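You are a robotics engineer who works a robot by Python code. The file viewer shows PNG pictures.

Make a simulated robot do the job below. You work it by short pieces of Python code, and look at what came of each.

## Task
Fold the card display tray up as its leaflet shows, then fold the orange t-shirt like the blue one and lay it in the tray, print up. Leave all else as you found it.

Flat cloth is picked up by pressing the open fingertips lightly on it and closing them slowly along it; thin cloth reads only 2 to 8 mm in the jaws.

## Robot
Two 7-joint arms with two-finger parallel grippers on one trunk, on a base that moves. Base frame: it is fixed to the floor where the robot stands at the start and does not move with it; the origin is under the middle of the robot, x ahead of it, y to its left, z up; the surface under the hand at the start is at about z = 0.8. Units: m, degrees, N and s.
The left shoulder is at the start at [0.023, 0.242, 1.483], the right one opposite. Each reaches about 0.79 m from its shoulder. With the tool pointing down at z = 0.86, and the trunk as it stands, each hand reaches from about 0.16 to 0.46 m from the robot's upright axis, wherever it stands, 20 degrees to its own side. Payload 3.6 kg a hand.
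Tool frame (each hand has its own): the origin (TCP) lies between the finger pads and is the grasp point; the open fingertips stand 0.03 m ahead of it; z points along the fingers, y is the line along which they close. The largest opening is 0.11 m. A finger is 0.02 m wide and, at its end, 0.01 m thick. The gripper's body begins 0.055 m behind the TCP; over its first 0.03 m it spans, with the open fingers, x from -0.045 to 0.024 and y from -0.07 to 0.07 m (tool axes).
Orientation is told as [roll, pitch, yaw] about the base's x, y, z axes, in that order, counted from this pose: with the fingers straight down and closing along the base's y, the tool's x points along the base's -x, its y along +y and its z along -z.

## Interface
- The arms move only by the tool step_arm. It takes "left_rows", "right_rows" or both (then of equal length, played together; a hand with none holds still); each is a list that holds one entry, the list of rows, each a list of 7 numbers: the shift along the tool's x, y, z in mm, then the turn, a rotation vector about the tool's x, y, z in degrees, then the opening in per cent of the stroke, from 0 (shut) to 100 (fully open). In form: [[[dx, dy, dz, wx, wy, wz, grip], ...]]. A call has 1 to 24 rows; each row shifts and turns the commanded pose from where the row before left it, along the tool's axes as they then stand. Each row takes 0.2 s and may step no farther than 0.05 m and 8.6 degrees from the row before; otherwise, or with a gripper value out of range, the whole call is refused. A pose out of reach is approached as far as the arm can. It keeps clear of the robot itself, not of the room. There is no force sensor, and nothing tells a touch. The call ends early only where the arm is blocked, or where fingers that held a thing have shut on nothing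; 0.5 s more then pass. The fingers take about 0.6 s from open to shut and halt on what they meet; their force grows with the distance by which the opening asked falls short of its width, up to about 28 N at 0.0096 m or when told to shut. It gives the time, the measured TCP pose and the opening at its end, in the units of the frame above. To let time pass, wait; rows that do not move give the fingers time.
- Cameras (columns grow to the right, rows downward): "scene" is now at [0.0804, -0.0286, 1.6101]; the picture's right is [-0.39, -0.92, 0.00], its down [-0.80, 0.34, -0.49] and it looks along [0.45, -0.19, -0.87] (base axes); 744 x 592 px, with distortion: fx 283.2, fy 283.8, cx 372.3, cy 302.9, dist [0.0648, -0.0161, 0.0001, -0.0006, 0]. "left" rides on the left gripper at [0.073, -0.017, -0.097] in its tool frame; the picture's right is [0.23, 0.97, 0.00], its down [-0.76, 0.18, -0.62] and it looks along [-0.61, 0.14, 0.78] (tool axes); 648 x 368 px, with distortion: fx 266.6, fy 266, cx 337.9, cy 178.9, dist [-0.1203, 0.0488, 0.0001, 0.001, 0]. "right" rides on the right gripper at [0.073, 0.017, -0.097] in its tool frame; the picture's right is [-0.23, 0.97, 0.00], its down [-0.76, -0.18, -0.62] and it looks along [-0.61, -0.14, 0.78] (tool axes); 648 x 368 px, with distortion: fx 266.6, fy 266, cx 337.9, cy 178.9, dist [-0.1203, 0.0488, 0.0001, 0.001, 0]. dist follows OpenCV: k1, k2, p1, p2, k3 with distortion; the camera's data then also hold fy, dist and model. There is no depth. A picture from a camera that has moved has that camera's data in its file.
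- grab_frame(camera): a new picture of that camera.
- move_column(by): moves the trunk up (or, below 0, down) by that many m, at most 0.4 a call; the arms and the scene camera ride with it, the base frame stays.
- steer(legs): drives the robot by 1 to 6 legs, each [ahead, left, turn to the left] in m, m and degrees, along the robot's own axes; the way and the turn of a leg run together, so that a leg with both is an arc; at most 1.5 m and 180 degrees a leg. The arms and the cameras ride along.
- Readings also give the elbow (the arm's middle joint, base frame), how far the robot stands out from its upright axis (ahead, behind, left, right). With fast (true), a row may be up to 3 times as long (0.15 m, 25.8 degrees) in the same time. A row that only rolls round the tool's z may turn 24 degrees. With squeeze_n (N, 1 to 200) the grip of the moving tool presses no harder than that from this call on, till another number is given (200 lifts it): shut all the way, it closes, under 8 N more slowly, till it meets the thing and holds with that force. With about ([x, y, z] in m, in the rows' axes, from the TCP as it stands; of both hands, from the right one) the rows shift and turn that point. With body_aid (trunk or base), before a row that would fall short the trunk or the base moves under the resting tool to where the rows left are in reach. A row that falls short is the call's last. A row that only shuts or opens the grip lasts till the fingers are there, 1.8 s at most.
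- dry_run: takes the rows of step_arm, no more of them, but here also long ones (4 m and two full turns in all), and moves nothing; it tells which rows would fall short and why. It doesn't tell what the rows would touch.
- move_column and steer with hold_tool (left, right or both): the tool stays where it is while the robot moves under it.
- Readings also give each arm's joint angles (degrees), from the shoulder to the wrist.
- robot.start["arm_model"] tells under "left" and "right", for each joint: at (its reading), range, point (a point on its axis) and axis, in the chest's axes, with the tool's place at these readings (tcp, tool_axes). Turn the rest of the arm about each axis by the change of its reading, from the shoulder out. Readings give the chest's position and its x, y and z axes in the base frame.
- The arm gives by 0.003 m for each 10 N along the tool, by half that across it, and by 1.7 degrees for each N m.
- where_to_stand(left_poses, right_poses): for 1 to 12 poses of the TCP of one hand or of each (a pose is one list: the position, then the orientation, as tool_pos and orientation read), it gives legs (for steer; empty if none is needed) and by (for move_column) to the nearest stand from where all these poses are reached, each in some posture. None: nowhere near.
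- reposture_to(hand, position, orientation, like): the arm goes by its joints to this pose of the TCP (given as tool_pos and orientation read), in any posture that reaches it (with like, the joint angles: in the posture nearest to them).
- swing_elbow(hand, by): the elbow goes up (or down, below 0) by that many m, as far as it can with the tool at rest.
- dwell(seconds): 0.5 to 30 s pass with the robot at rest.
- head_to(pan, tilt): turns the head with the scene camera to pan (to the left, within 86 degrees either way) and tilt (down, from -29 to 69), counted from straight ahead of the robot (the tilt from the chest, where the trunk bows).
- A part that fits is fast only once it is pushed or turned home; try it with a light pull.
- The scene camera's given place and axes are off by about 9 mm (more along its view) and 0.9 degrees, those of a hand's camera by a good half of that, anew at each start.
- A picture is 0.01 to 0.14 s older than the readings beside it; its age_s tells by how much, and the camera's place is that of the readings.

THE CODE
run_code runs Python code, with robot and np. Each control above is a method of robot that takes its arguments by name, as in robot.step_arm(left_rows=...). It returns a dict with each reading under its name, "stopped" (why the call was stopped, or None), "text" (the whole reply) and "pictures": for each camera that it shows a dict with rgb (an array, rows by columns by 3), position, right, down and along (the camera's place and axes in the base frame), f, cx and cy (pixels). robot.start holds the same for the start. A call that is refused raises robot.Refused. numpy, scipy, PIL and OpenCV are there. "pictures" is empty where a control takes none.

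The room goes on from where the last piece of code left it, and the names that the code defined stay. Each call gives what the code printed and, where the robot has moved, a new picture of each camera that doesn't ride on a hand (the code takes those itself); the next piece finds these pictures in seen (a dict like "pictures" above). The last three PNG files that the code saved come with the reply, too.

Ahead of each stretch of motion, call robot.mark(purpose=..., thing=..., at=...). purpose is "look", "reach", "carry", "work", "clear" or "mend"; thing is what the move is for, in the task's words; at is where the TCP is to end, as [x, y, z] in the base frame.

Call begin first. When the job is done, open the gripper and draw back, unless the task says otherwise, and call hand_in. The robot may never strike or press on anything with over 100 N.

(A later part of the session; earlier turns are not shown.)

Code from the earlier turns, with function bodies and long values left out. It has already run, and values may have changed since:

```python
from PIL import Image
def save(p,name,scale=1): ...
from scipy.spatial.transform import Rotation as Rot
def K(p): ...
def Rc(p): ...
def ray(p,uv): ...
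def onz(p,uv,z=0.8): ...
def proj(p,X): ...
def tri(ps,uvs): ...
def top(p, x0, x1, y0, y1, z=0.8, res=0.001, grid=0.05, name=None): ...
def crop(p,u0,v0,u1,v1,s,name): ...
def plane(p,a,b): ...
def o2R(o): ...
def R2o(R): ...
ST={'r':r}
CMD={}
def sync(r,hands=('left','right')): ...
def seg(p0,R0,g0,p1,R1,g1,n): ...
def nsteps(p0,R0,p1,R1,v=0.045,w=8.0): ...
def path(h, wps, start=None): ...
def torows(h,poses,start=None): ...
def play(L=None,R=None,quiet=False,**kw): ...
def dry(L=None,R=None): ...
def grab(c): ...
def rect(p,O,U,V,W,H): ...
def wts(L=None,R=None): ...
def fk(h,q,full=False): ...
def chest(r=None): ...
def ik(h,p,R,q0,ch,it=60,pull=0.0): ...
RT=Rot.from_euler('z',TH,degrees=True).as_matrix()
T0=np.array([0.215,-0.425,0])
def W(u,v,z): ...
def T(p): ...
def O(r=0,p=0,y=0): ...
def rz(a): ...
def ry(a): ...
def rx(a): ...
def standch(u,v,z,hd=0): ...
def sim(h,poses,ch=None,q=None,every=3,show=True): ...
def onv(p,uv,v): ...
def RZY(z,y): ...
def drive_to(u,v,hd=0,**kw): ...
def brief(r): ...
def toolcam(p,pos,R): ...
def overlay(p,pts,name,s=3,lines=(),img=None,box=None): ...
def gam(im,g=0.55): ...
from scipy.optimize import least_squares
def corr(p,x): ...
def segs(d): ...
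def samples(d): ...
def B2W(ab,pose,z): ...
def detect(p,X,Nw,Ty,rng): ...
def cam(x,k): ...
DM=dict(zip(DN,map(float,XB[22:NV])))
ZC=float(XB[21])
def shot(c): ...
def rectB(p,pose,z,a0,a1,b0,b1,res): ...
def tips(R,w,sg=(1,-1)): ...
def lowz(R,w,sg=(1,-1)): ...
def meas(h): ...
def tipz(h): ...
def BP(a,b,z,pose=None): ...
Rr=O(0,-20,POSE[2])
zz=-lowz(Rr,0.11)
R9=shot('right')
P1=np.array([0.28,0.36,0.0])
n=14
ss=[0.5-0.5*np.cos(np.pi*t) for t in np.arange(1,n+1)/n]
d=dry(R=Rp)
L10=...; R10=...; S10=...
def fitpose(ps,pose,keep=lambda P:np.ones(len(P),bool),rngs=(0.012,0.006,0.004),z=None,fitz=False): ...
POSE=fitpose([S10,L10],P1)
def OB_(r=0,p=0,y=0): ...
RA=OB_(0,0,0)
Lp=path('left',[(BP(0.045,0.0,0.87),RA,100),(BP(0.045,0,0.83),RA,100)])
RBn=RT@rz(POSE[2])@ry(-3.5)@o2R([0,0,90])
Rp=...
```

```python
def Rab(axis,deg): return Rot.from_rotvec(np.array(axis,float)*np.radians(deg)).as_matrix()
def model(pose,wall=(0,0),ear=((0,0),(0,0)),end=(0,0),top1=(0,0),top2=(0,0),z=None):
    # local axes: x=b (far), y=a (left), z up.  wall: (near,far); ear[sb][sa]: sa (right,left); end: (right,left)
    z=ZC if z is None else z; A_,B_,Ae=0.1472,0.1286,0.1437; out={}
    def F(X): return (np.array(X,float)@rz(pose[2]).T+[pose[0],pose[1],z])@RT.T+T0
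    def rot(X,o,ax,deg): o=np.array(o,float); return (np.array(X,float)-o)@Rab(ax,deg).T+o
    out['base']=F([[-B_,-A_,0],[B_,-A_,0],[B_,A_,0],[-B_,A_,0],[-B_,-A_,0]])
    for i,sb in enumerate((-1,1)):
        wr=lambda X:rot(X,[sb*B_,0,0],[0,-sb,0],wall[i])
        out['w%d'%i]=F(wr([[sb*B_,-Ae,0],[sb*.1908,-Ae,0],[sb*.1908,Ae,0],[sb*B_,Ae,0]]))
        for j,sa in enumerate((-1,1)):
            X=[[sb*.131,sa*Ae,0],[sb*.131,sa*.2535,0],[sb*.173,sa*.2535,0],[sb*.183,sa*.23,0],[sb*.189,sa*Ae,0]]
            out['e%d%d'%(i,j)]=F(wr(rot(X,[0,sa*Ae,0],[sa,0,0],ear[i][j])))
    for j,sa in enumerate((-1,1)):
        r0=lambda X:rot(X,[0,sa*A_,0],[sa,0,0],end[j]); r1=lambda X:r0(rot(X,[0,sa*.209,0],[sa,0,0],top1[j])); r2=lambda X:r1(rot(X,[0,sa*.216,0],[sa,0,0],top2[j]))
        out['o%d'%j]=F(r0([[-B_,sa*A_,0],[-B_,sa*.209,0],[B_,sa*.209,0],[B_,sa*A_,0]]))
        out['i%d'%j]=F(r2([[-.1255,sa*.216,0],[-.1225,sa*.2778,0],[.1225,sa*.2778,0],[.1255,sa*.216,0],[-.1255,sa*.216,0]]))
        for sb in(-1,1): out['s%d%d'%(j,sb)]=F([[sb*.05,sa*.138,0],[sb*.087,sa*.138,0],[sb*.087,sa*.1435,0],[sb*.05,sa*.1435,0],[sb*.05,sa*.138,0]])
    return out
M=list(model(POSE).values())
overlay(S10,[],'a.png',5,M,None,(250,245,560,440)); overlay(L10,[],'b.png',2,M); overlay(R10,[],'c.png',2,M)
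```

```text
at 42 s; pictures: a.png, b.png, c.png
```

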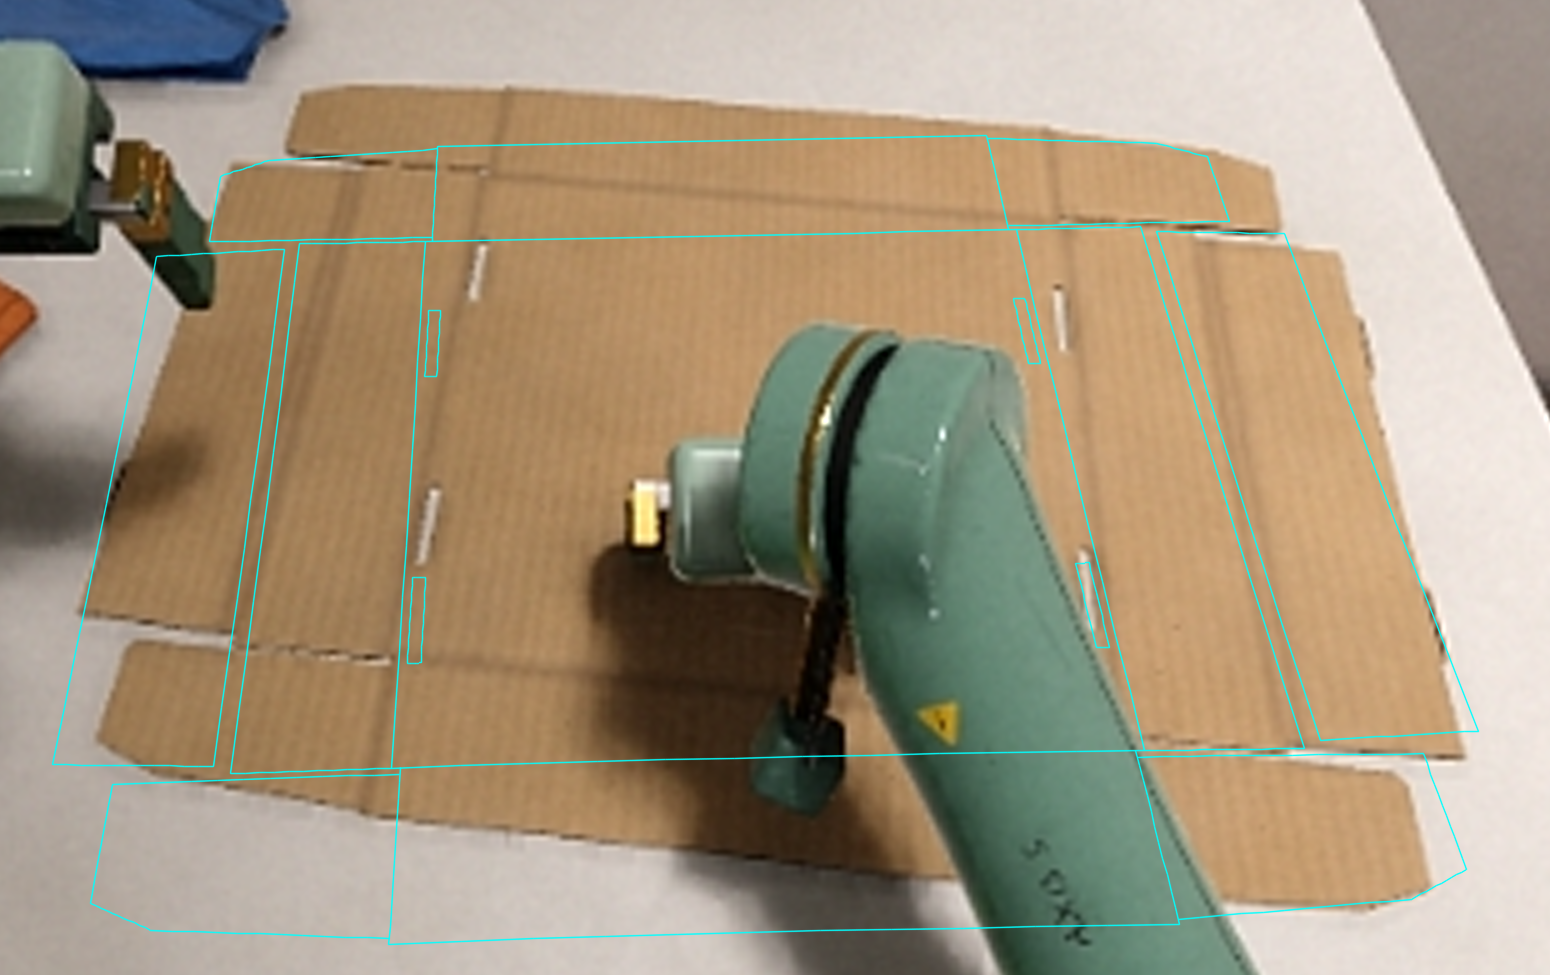

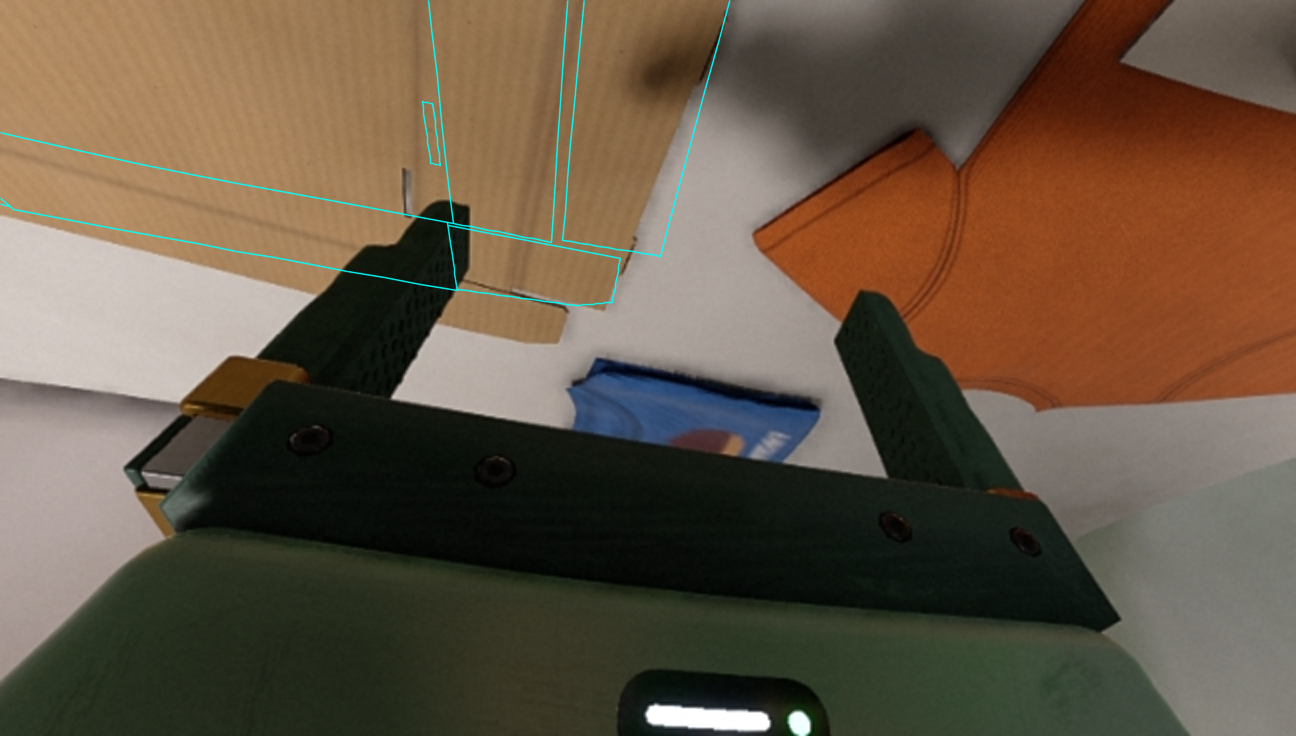

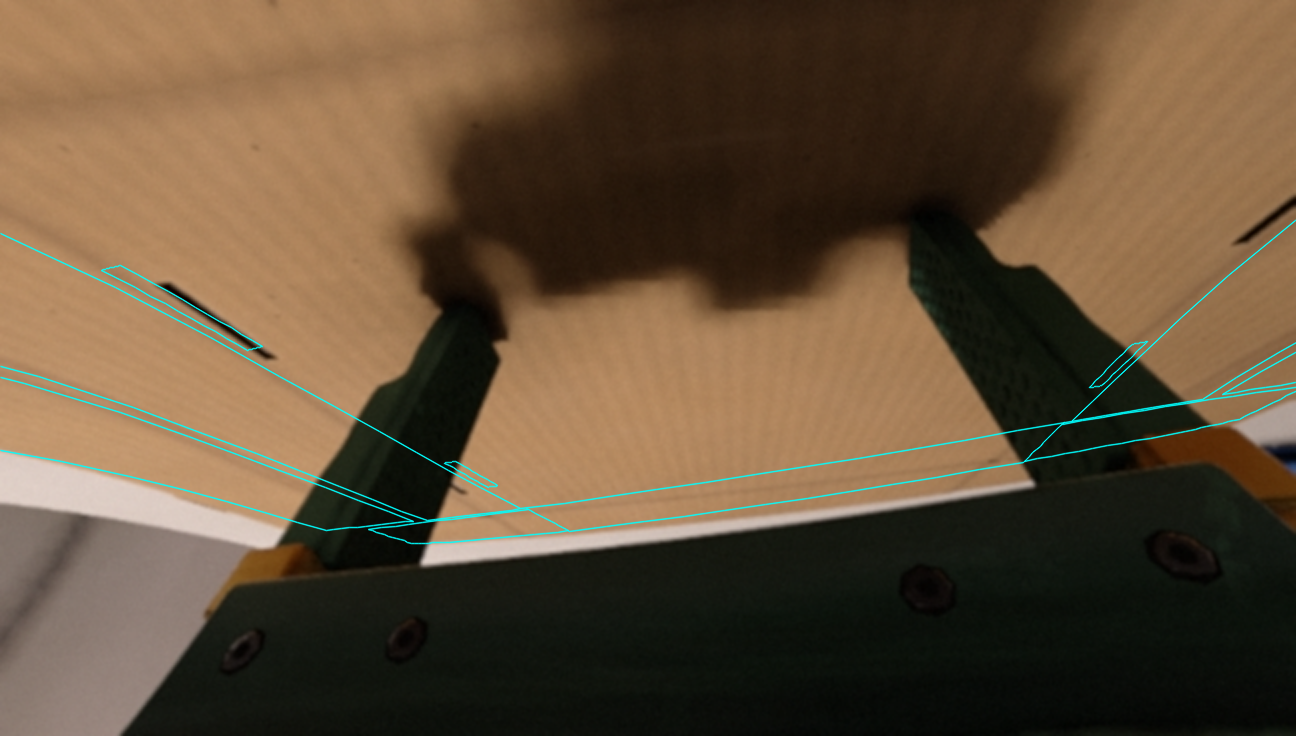

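```python
POSE=fitpose([S10],[0.325,0.34,-7],rngs=(0.02,0.012,0.006,0.004)); fitpose([L10],POSE,fitz=True); POSE=fitpose([S10,L10],POSE)
RA=OB_(0,0,0); P1=np.array([0.285,0.355,0.0])
RBn=RT@ry(-3.5)@o2R([0,0,90])
Rp=path('right',[(CMD['right'][0]+[0,0,0.02],None,100,1),(BP(-0.06,-0.08,0.885,P1),O(0,-12,35)),(BP(-0.095,-0.145,0.875,P1),RBn)])
Lp=path('left',[(BP(0.12,0.0,0.93),OB_(0,-8,2),100,6),(BP(0.045,0.0,0.87),RA,100,4),(BP(0.04,0,0.84),RA,100,2),(BP(0.04,0,ZC+0.03-0.003),RA,100,3)])
print(len(Rp),len(Lp)); d=dry(Lp,Rp)
if 'every row' in d['text']:
    robot.mark(purpose='reach',thing='card display tray',at=list(Lp[-1][0]))
    play(Lp,Rp); print(tipz('left'))
    S11=shot('scene'); L11=shot('left'); R11=shot('right'); save(L11,'a.png',2); save(R11,'b.png',2)
```

```text
pose [ 0.3163  0.3449 -6.9492  0.8007] n 142 med 0.25
pose [ 0.3155  0.3451 -6.9779  0.802 ] n 47 med 0.1
pose [ 0.3166  0.3448 -6.9591  0.8007] n 188 med 0.25
13 15
every row is in reach
stopped: None t 45.9 chest [-0.105  0.42   1.223]
  left [0.321  0.3838 0.8337] [ 0.1 -0.2 -7. ] w 0.1096 err mm [-0.4 -0.8  6. ] deg 0.2 elb [0.2  0.64 1.09] q [ 72   2 -92  69  96 -94  92]
  right [0.1402 0.262  0.8742] [-3.4  0.  89.9] w 0.11 err mm [ 0.2  2.  -0.8] deg 0.1 elb [-0.    0.03  0.96] q [ 21  33 -47 136 150 152  90]
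[np.float64(0.8038), np.float64(0.8036)]
at 46 s; pictures: scene, a.png, b.png
```

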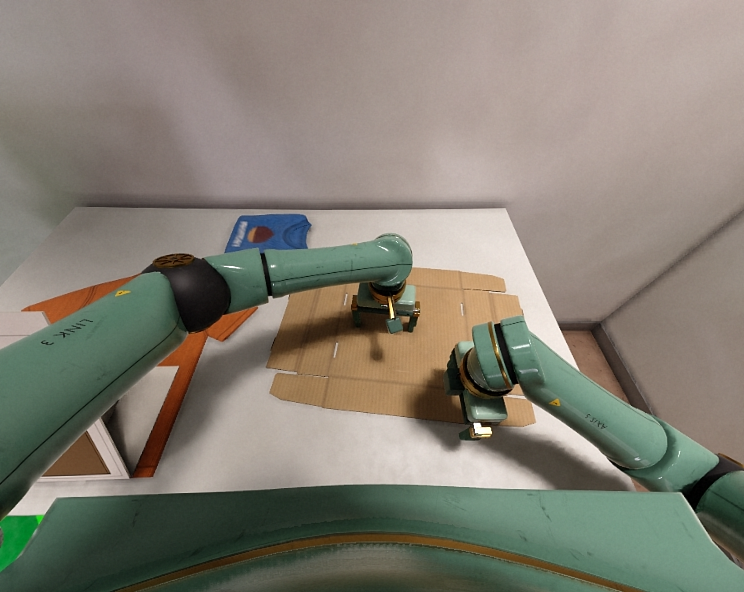

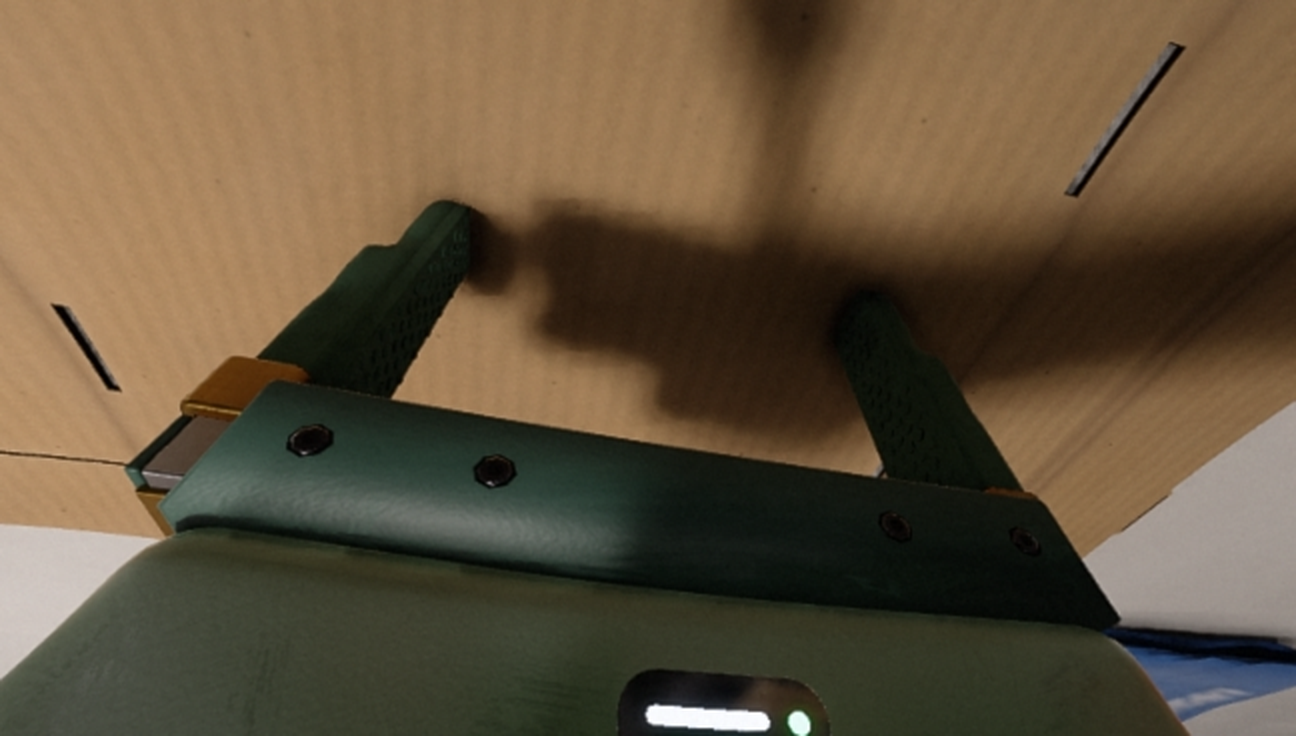

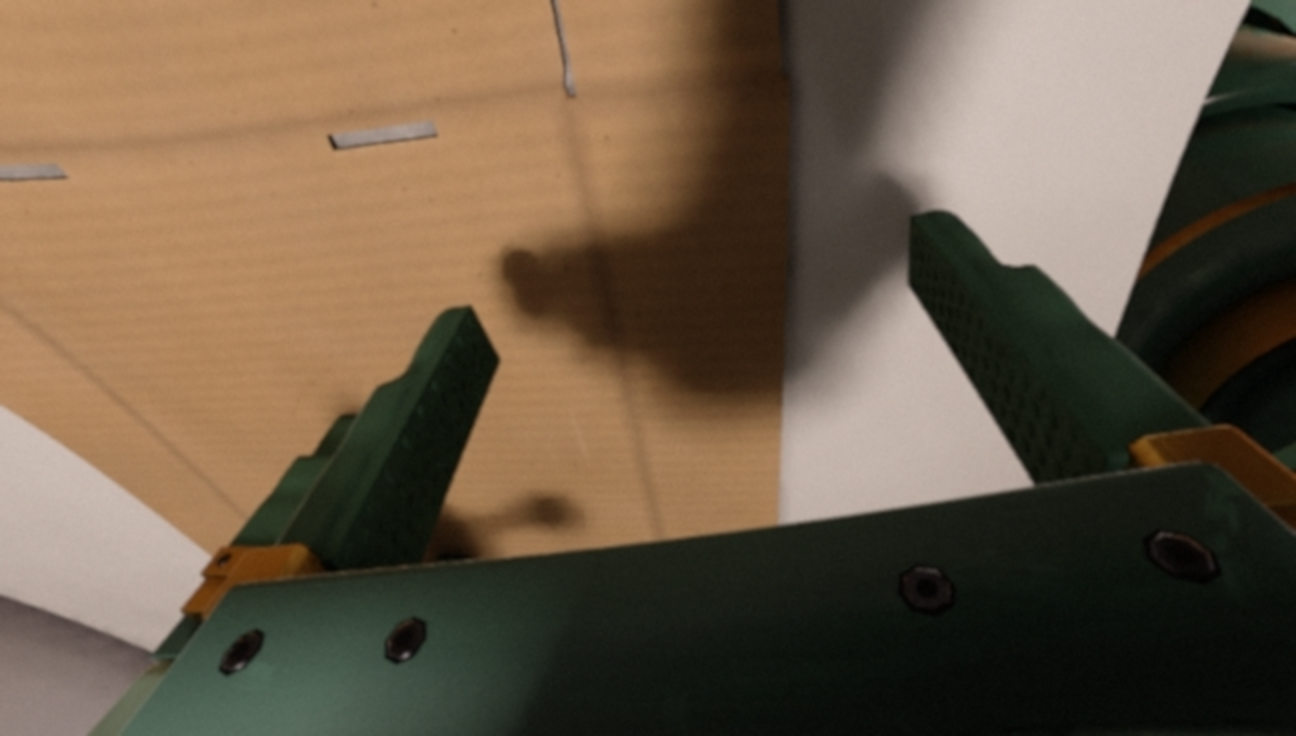

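```python
ZL=0.8037
n=6; ss=np.arange(0,n+1)/n
Lp=[(BP(0.04,0,ZL+0.03-0.0035,POSE+(P1-POSE)*s),O(0,0,POSE[2]*(1-s)),100) for s in ss]
Lp+=[(BP(0.04,0,ZL+0.03-0.006,P1),O(),100)]
robot.mark(purpose='carry',thing='card display tray',at=list(Lp[-1][0]))
play(Lp); print(tipz('left'))
S12=shot('scene'); L12=shot('left'); R12=shot('right')
POSE=fitpose([S12],P1,rngs=(0.015,0.008,0.004)); fitpose([L12],POSE,fitz=True); PR=fitpose([R12],POSE,fitz=True)
M=list(model(PR).values()); overlay(R12,[],'a.png',2,M)
```

```text
stopped: None t 47.8 chest [-0.104  0.419  1.223]
  left [0.2861 0.3938 0.8333] [ 0.  -0.6 -0.3] w 0.1097 err mm [ 1.1 -1.2  5.6] deg 0.7 elb [0.2  0.66 1.09] q [ 72   6 -95  81  94 -95 107]
  right [0.1406 0.2614 0.8742] [-3.4 -0.1 89.9] w 0.11 err mm [ 0.6  1.4 -0.8] deg 0.2 elb [-0.    0.03  0.96] q [ 21  33 -47 136 150 152  90]
[np.float64(0.8032), np.float64(0.8032)]
pose [ 0.2881  0.3529 -2.2633  0.8007] n 84 med 0.23
pose [ 0.2874  0.3522 -1.7288  0.8012] n 12 med 0.15
pose [ 0.2871  0.355  -2.3226  0.8005] n 35 med 0.35
at 48 s; pictures: scene, a.png
```

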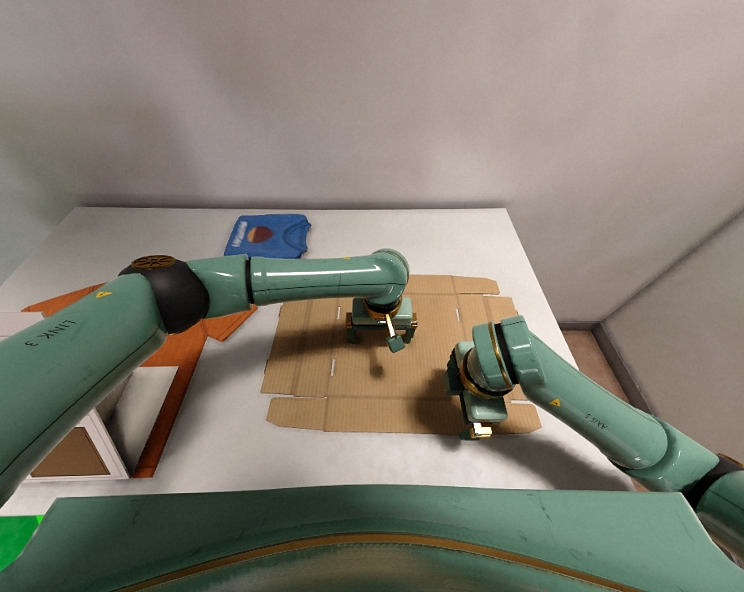

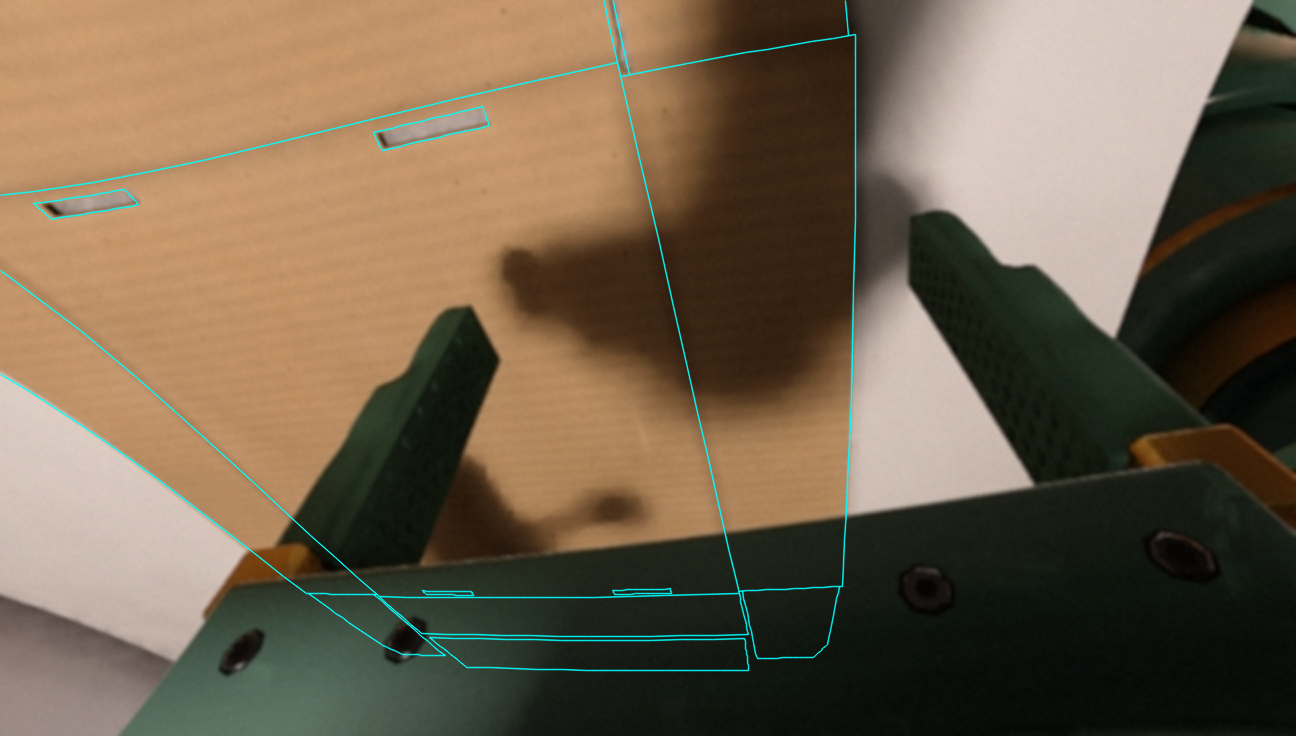

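```python
POSE=np.array([0.2873,0.354,-2.3]); ZT=0.7992
def Rside(sb,tilt=3.0,yaw=90): return RT@rz(POSE[2])@ry(sb*tilt)@o2R([0,0,yaw])
def atpad(P,R,w,sg):  # TCP so that the tip edge of finger sg's pad is at P
    return np.array(P)-R@np.array([0,sg*w/2,0.03])
RBn=Rside(-1); aB=-0.095
p_hi=atpad(BP(aB,-0.1908-0.006,ZT+0.010),RBn,0.10,1); p_lo=atpad(BP(aB,-0.1908-0.006,ZT-0.0007),RBn,0.10,1)
robot.mark(purpose='reach',thing='near wall of the card display tray',at=list(p_lo))
play(R=path('right',[(p_hi,RBn,91,2),(p_lo,RBn,91,3)])); print(tipz('right'))
R13=shot('right'); save(R13,'a.png',2)
```

```text
stopped: None t 49.1 chest [-0.104  0.419  1.223]
  left [0.2861 0.3938 0.8333] [ 0.  -0.6 -0.3] w 0.1097 err mm [ 1.1 -1.2  5.6] deg 0.7 elb [0.2  0.66 1.09] q [ 72   6 -95  81  94 -95 107]
  right [0.1357 0.2662 0.8319] [-2.8 -0.1 87.6] w 0.0997 err mm [0.6 1.1 0.8] deg 0.2 elb [-0.04  0.04  0.94] q [ 12  29 -44 131 149 142  93]
[np.float64(0.7991), np.float64(0.8044)]
at 49 s; pictures: scene, a.png
```

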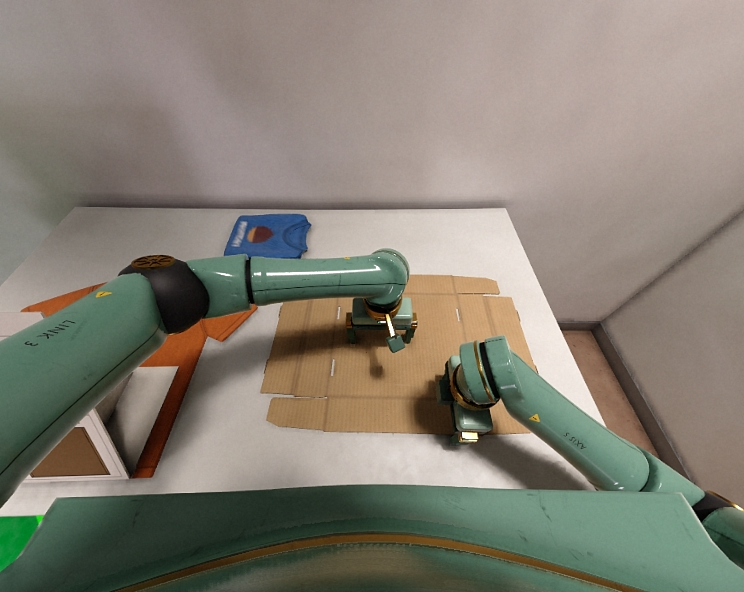

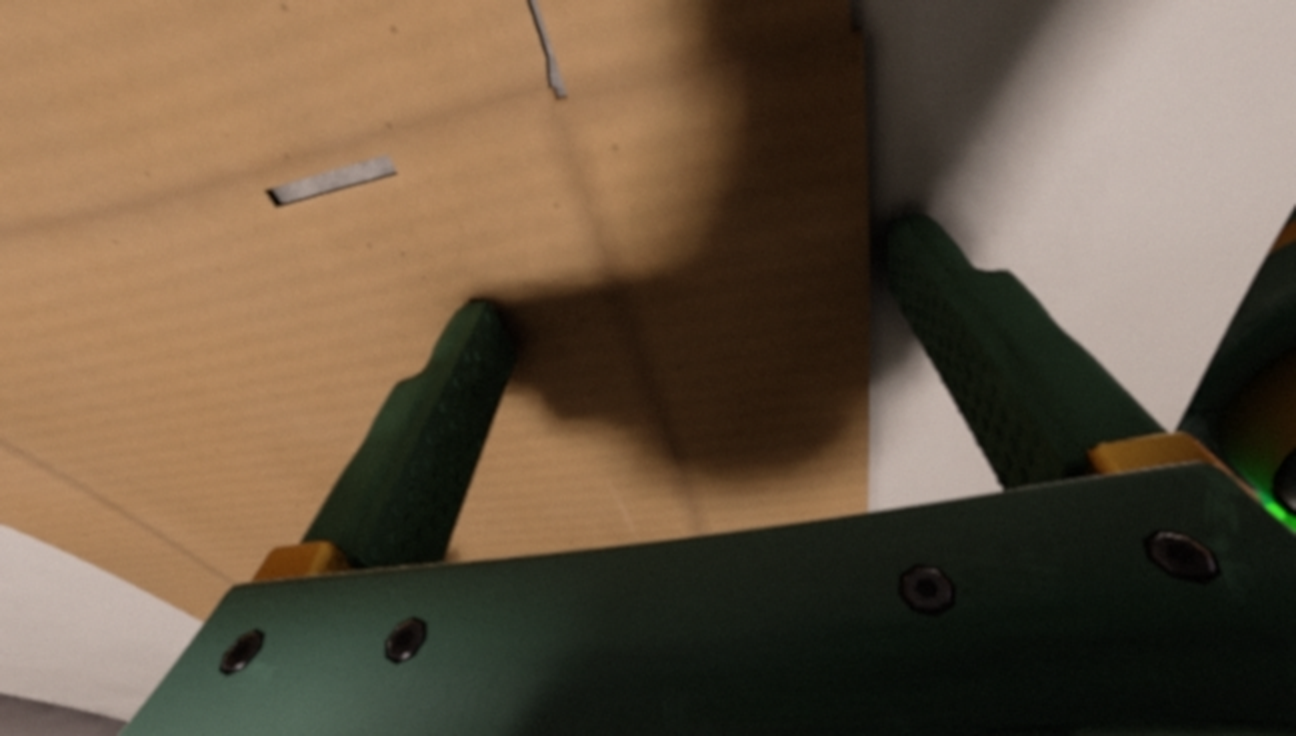

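```python
fitpose([R13],POSE,fitz=True,rngs=(0.006,0.004,0.003))
robot.mark(purpose='work',thing='near wall of the card display tray',at=list(p_lo))
p_lo2=p_lo+[0,0,-0.0005]
play(R=[(p_lo2,RBn,85),(p_lo2,RBn,75),(p_lo2,RBn,65),(p_lo2,RBn,65)],squeeze_n=5); print(tipz('right'))
R14=shot('right'); save(R14,'a.png',2)
```

```text
pose [ 0.2869  0.3548 -2.1909  0.8002] n 24 med 0.28
stopped: None t 55.5 chest [-0.105  0.419  1.223]
  left [0.286  0.3939 0.8333] [ 0.  -0.7 -0.3] w 0.1097 err mm [ 1.  -1.1  5.6] deg 0.8 elb [0.2  0.66 1.09] q [ 72   6 -94  81  94 -95 107]
  right [0.1323 0.2661 0.8309] [-2.1 -0.3 87.8] w 0.0823 err mm [-2.9  1.1  0.3] deg 1.0 elb [-0.04  0.04  0.94] q [ 12  29 -44 131 150 142  92]
[np.float64(0.7991), np.float64(0.8024)]
at 56 s; pictures: scene, a.png
```

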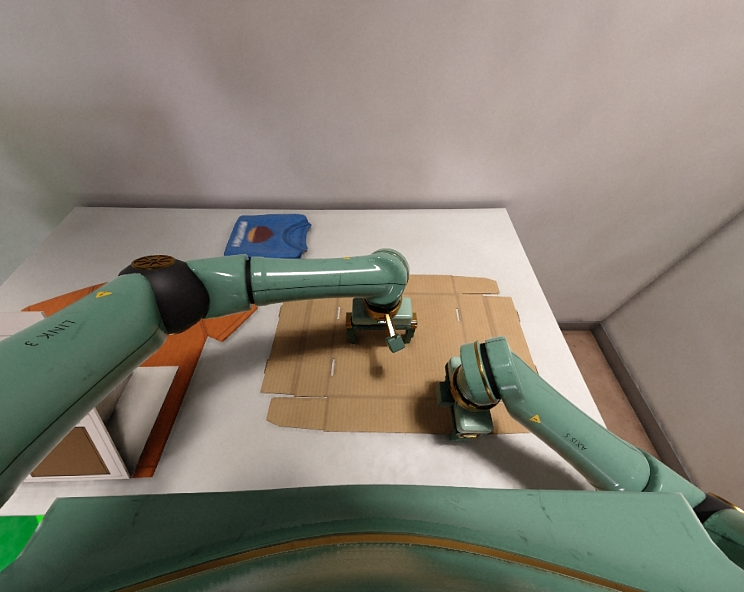

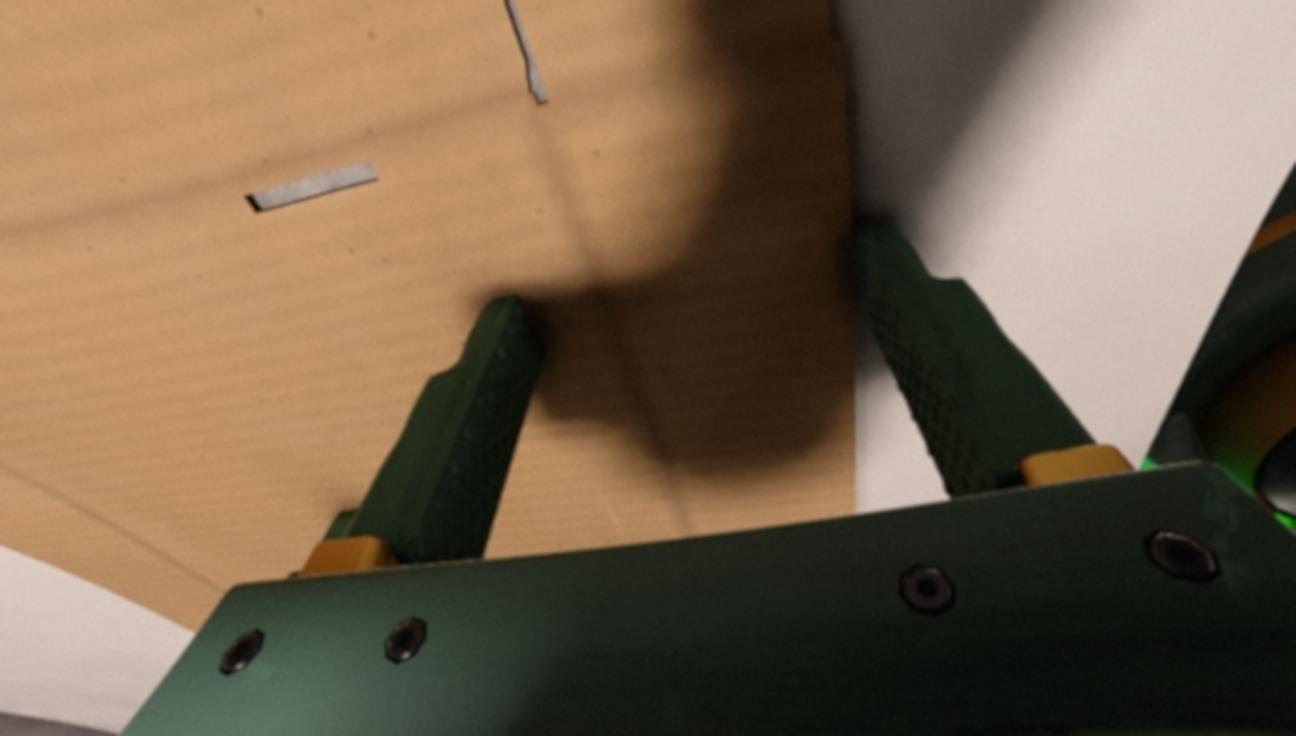

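```python
Hh=0.0622
def bdir(): return RT@rz(POSE[2])@np.array([1.,0,0])
def adir(): return RT@rz(POSE[2])@np.array([0,1.,0])
UP=np.array([0,0,1.])
Rp=[(p_lo2+UP*(0.001+Hh*np.sin(np.radians(t)))+bdir()*Hh*(1-np.cos(np.radians(t))),RBn,65) for t in (2,6,11,16,21,25)]
robot.mark(purpose='work',thing='near wall of the card display tray',at=list(Rp[-1][0]))
play(R=Rp); print(tipz('right'))
R15=shot('right'); S15=shot('scene')
M=list(model(POSE,wall=(25,0)).values()); overlay(R15,[],'a.png',2,M); overlay(S15,[],'b.png',4,M,None,(250,245,560,460))
```

```text
stopped: None t 57.5 chest [-0.104  0.419  1.223]
  left [0.286  0.3942 0.8333] [ 0.1 -0.4  0. ] w 0.1097 err mm [ 1.  -0.8  5.6] deg 0.4 elb [0.2  0.66 1.09] q [ 72   6 -94  81  95 -95 107]
  right [0.1415 0.2664 0.8574] [-3.  -0.2 87.5] w 0.0716 err mm [ 0.5  1.6 -0.5] deg 0.3 elb [-0.01  0.04  0.95] q [ 18  31 -46 133 149 149  92]
[np.float64(0.8252), np.float64(0.8293)]
at 58 s; pictures: scene, a.png, b.png
```

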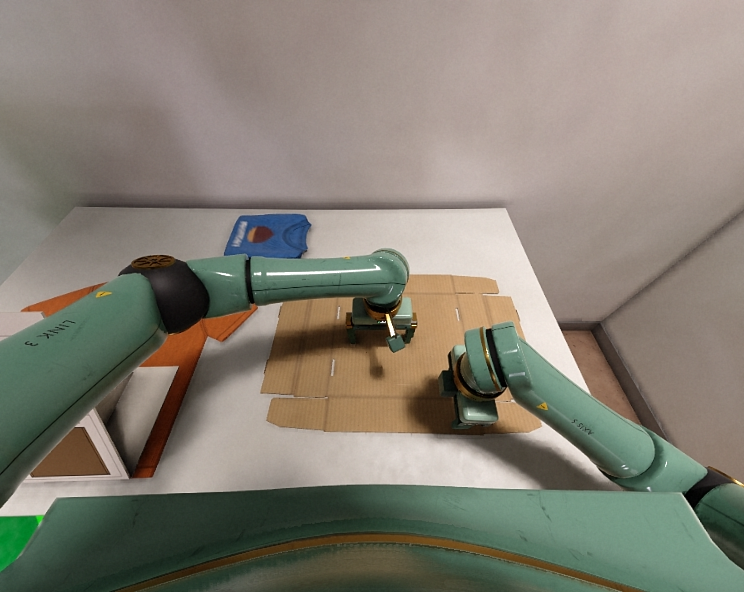

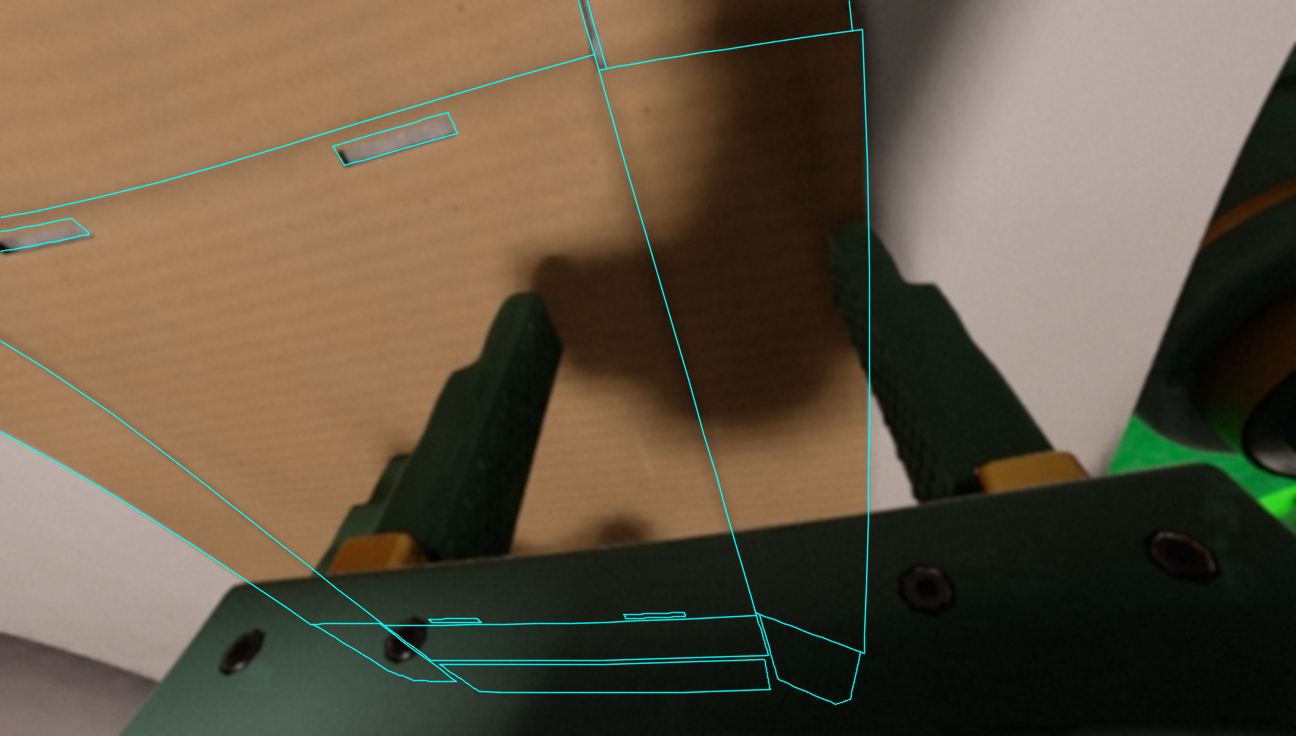

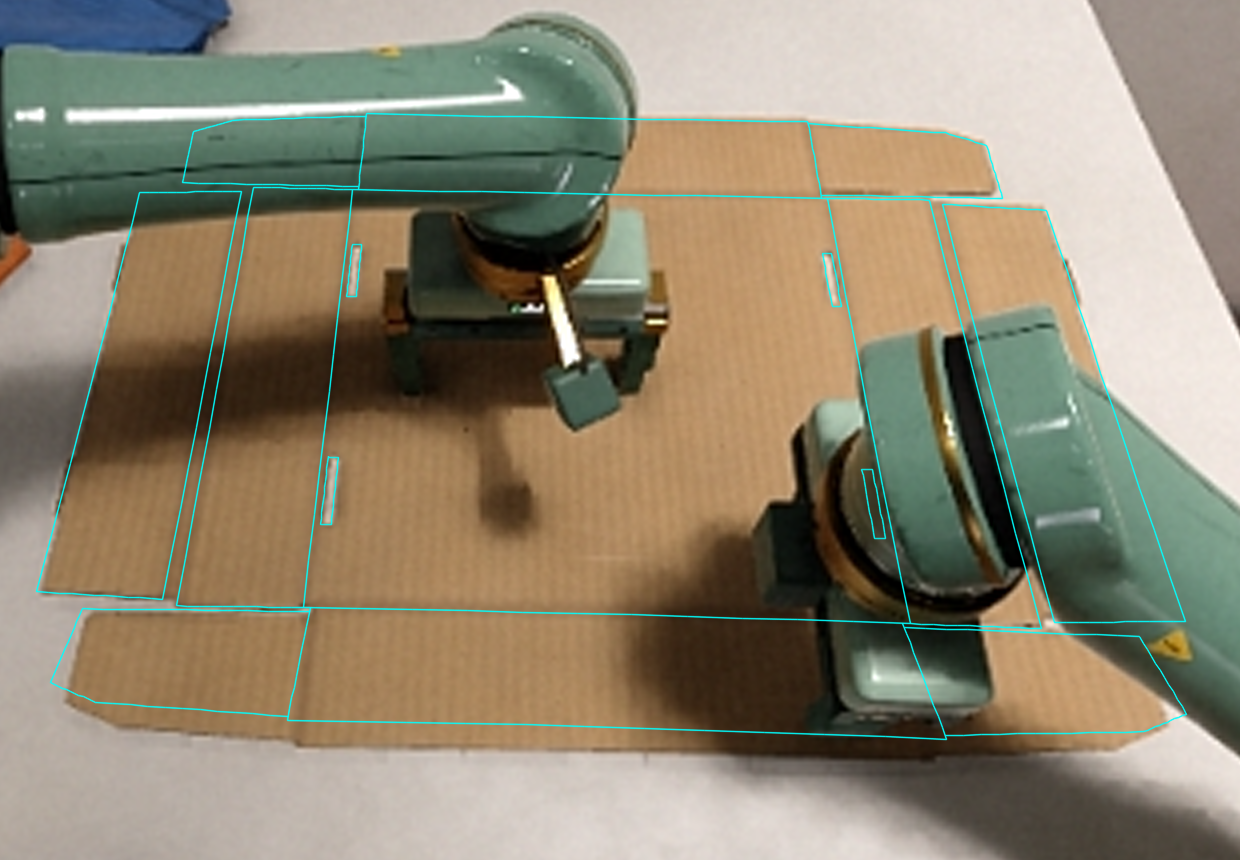

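```python
o=[]
for S in (S12,S15):
    M=[model(POSE,wall=(t,0))[k] for t in (0,) for k in ('w0','e01','e00','base')]
    im=overlay(S,[],None,10,M,None,(260,385,400,445)); o.append(im)
Image.fromarray(np.vstack(o)).save('a.png')
M=[model(POSE,wall=(t,0))[k] for t in (0,10) for k in ('w0','e00')]
overlay(R15,[],'b.png',5,M,gam(R15['rgb']),(250,0,520,270))
for t in (0,3,6,10,15,25): print(t,proj(S15,model(POSE,wall=(t,0))['w0'][2]),proj(S15,model(POSE,wall=(t,0))['e01'][2]),proj(R15,model(POSE,wall=(t,0))['w0'][1]))
overlay(R14,[],'c.png',8,[],gam(R14['rgb'],0.45),(390,70,500,170))
```

```text
0 [[322.92950318 431.42600769]] [[264.62166309 420.21755946]] [[430.65177865   3.69117471]]
3 [[322.69188424 430.9831934 ]] [[264.24960083 419.87154658]] [[432.1467501    4.49792841]]
6 [[322.46505279 430.43313033]] [[263.89314754 419.45296589]] [[433.30131693   5.42712098]]
10 [[322.18099182 429.5336095 ]] [[263.44439981 418.78310636]] [[434.26310123   6.86441877]]
15 [[321.85841977 428.14565032]] [[262.9302367  417.76956367]] [[434.44043883   8.99373107]]
25 [[321.33595245 424.52512616]] [[262.07789015 415.18238339]] [[430.85535267  14.41791358]]
at 58 s; pictures: a.png, b.png, c.png
```

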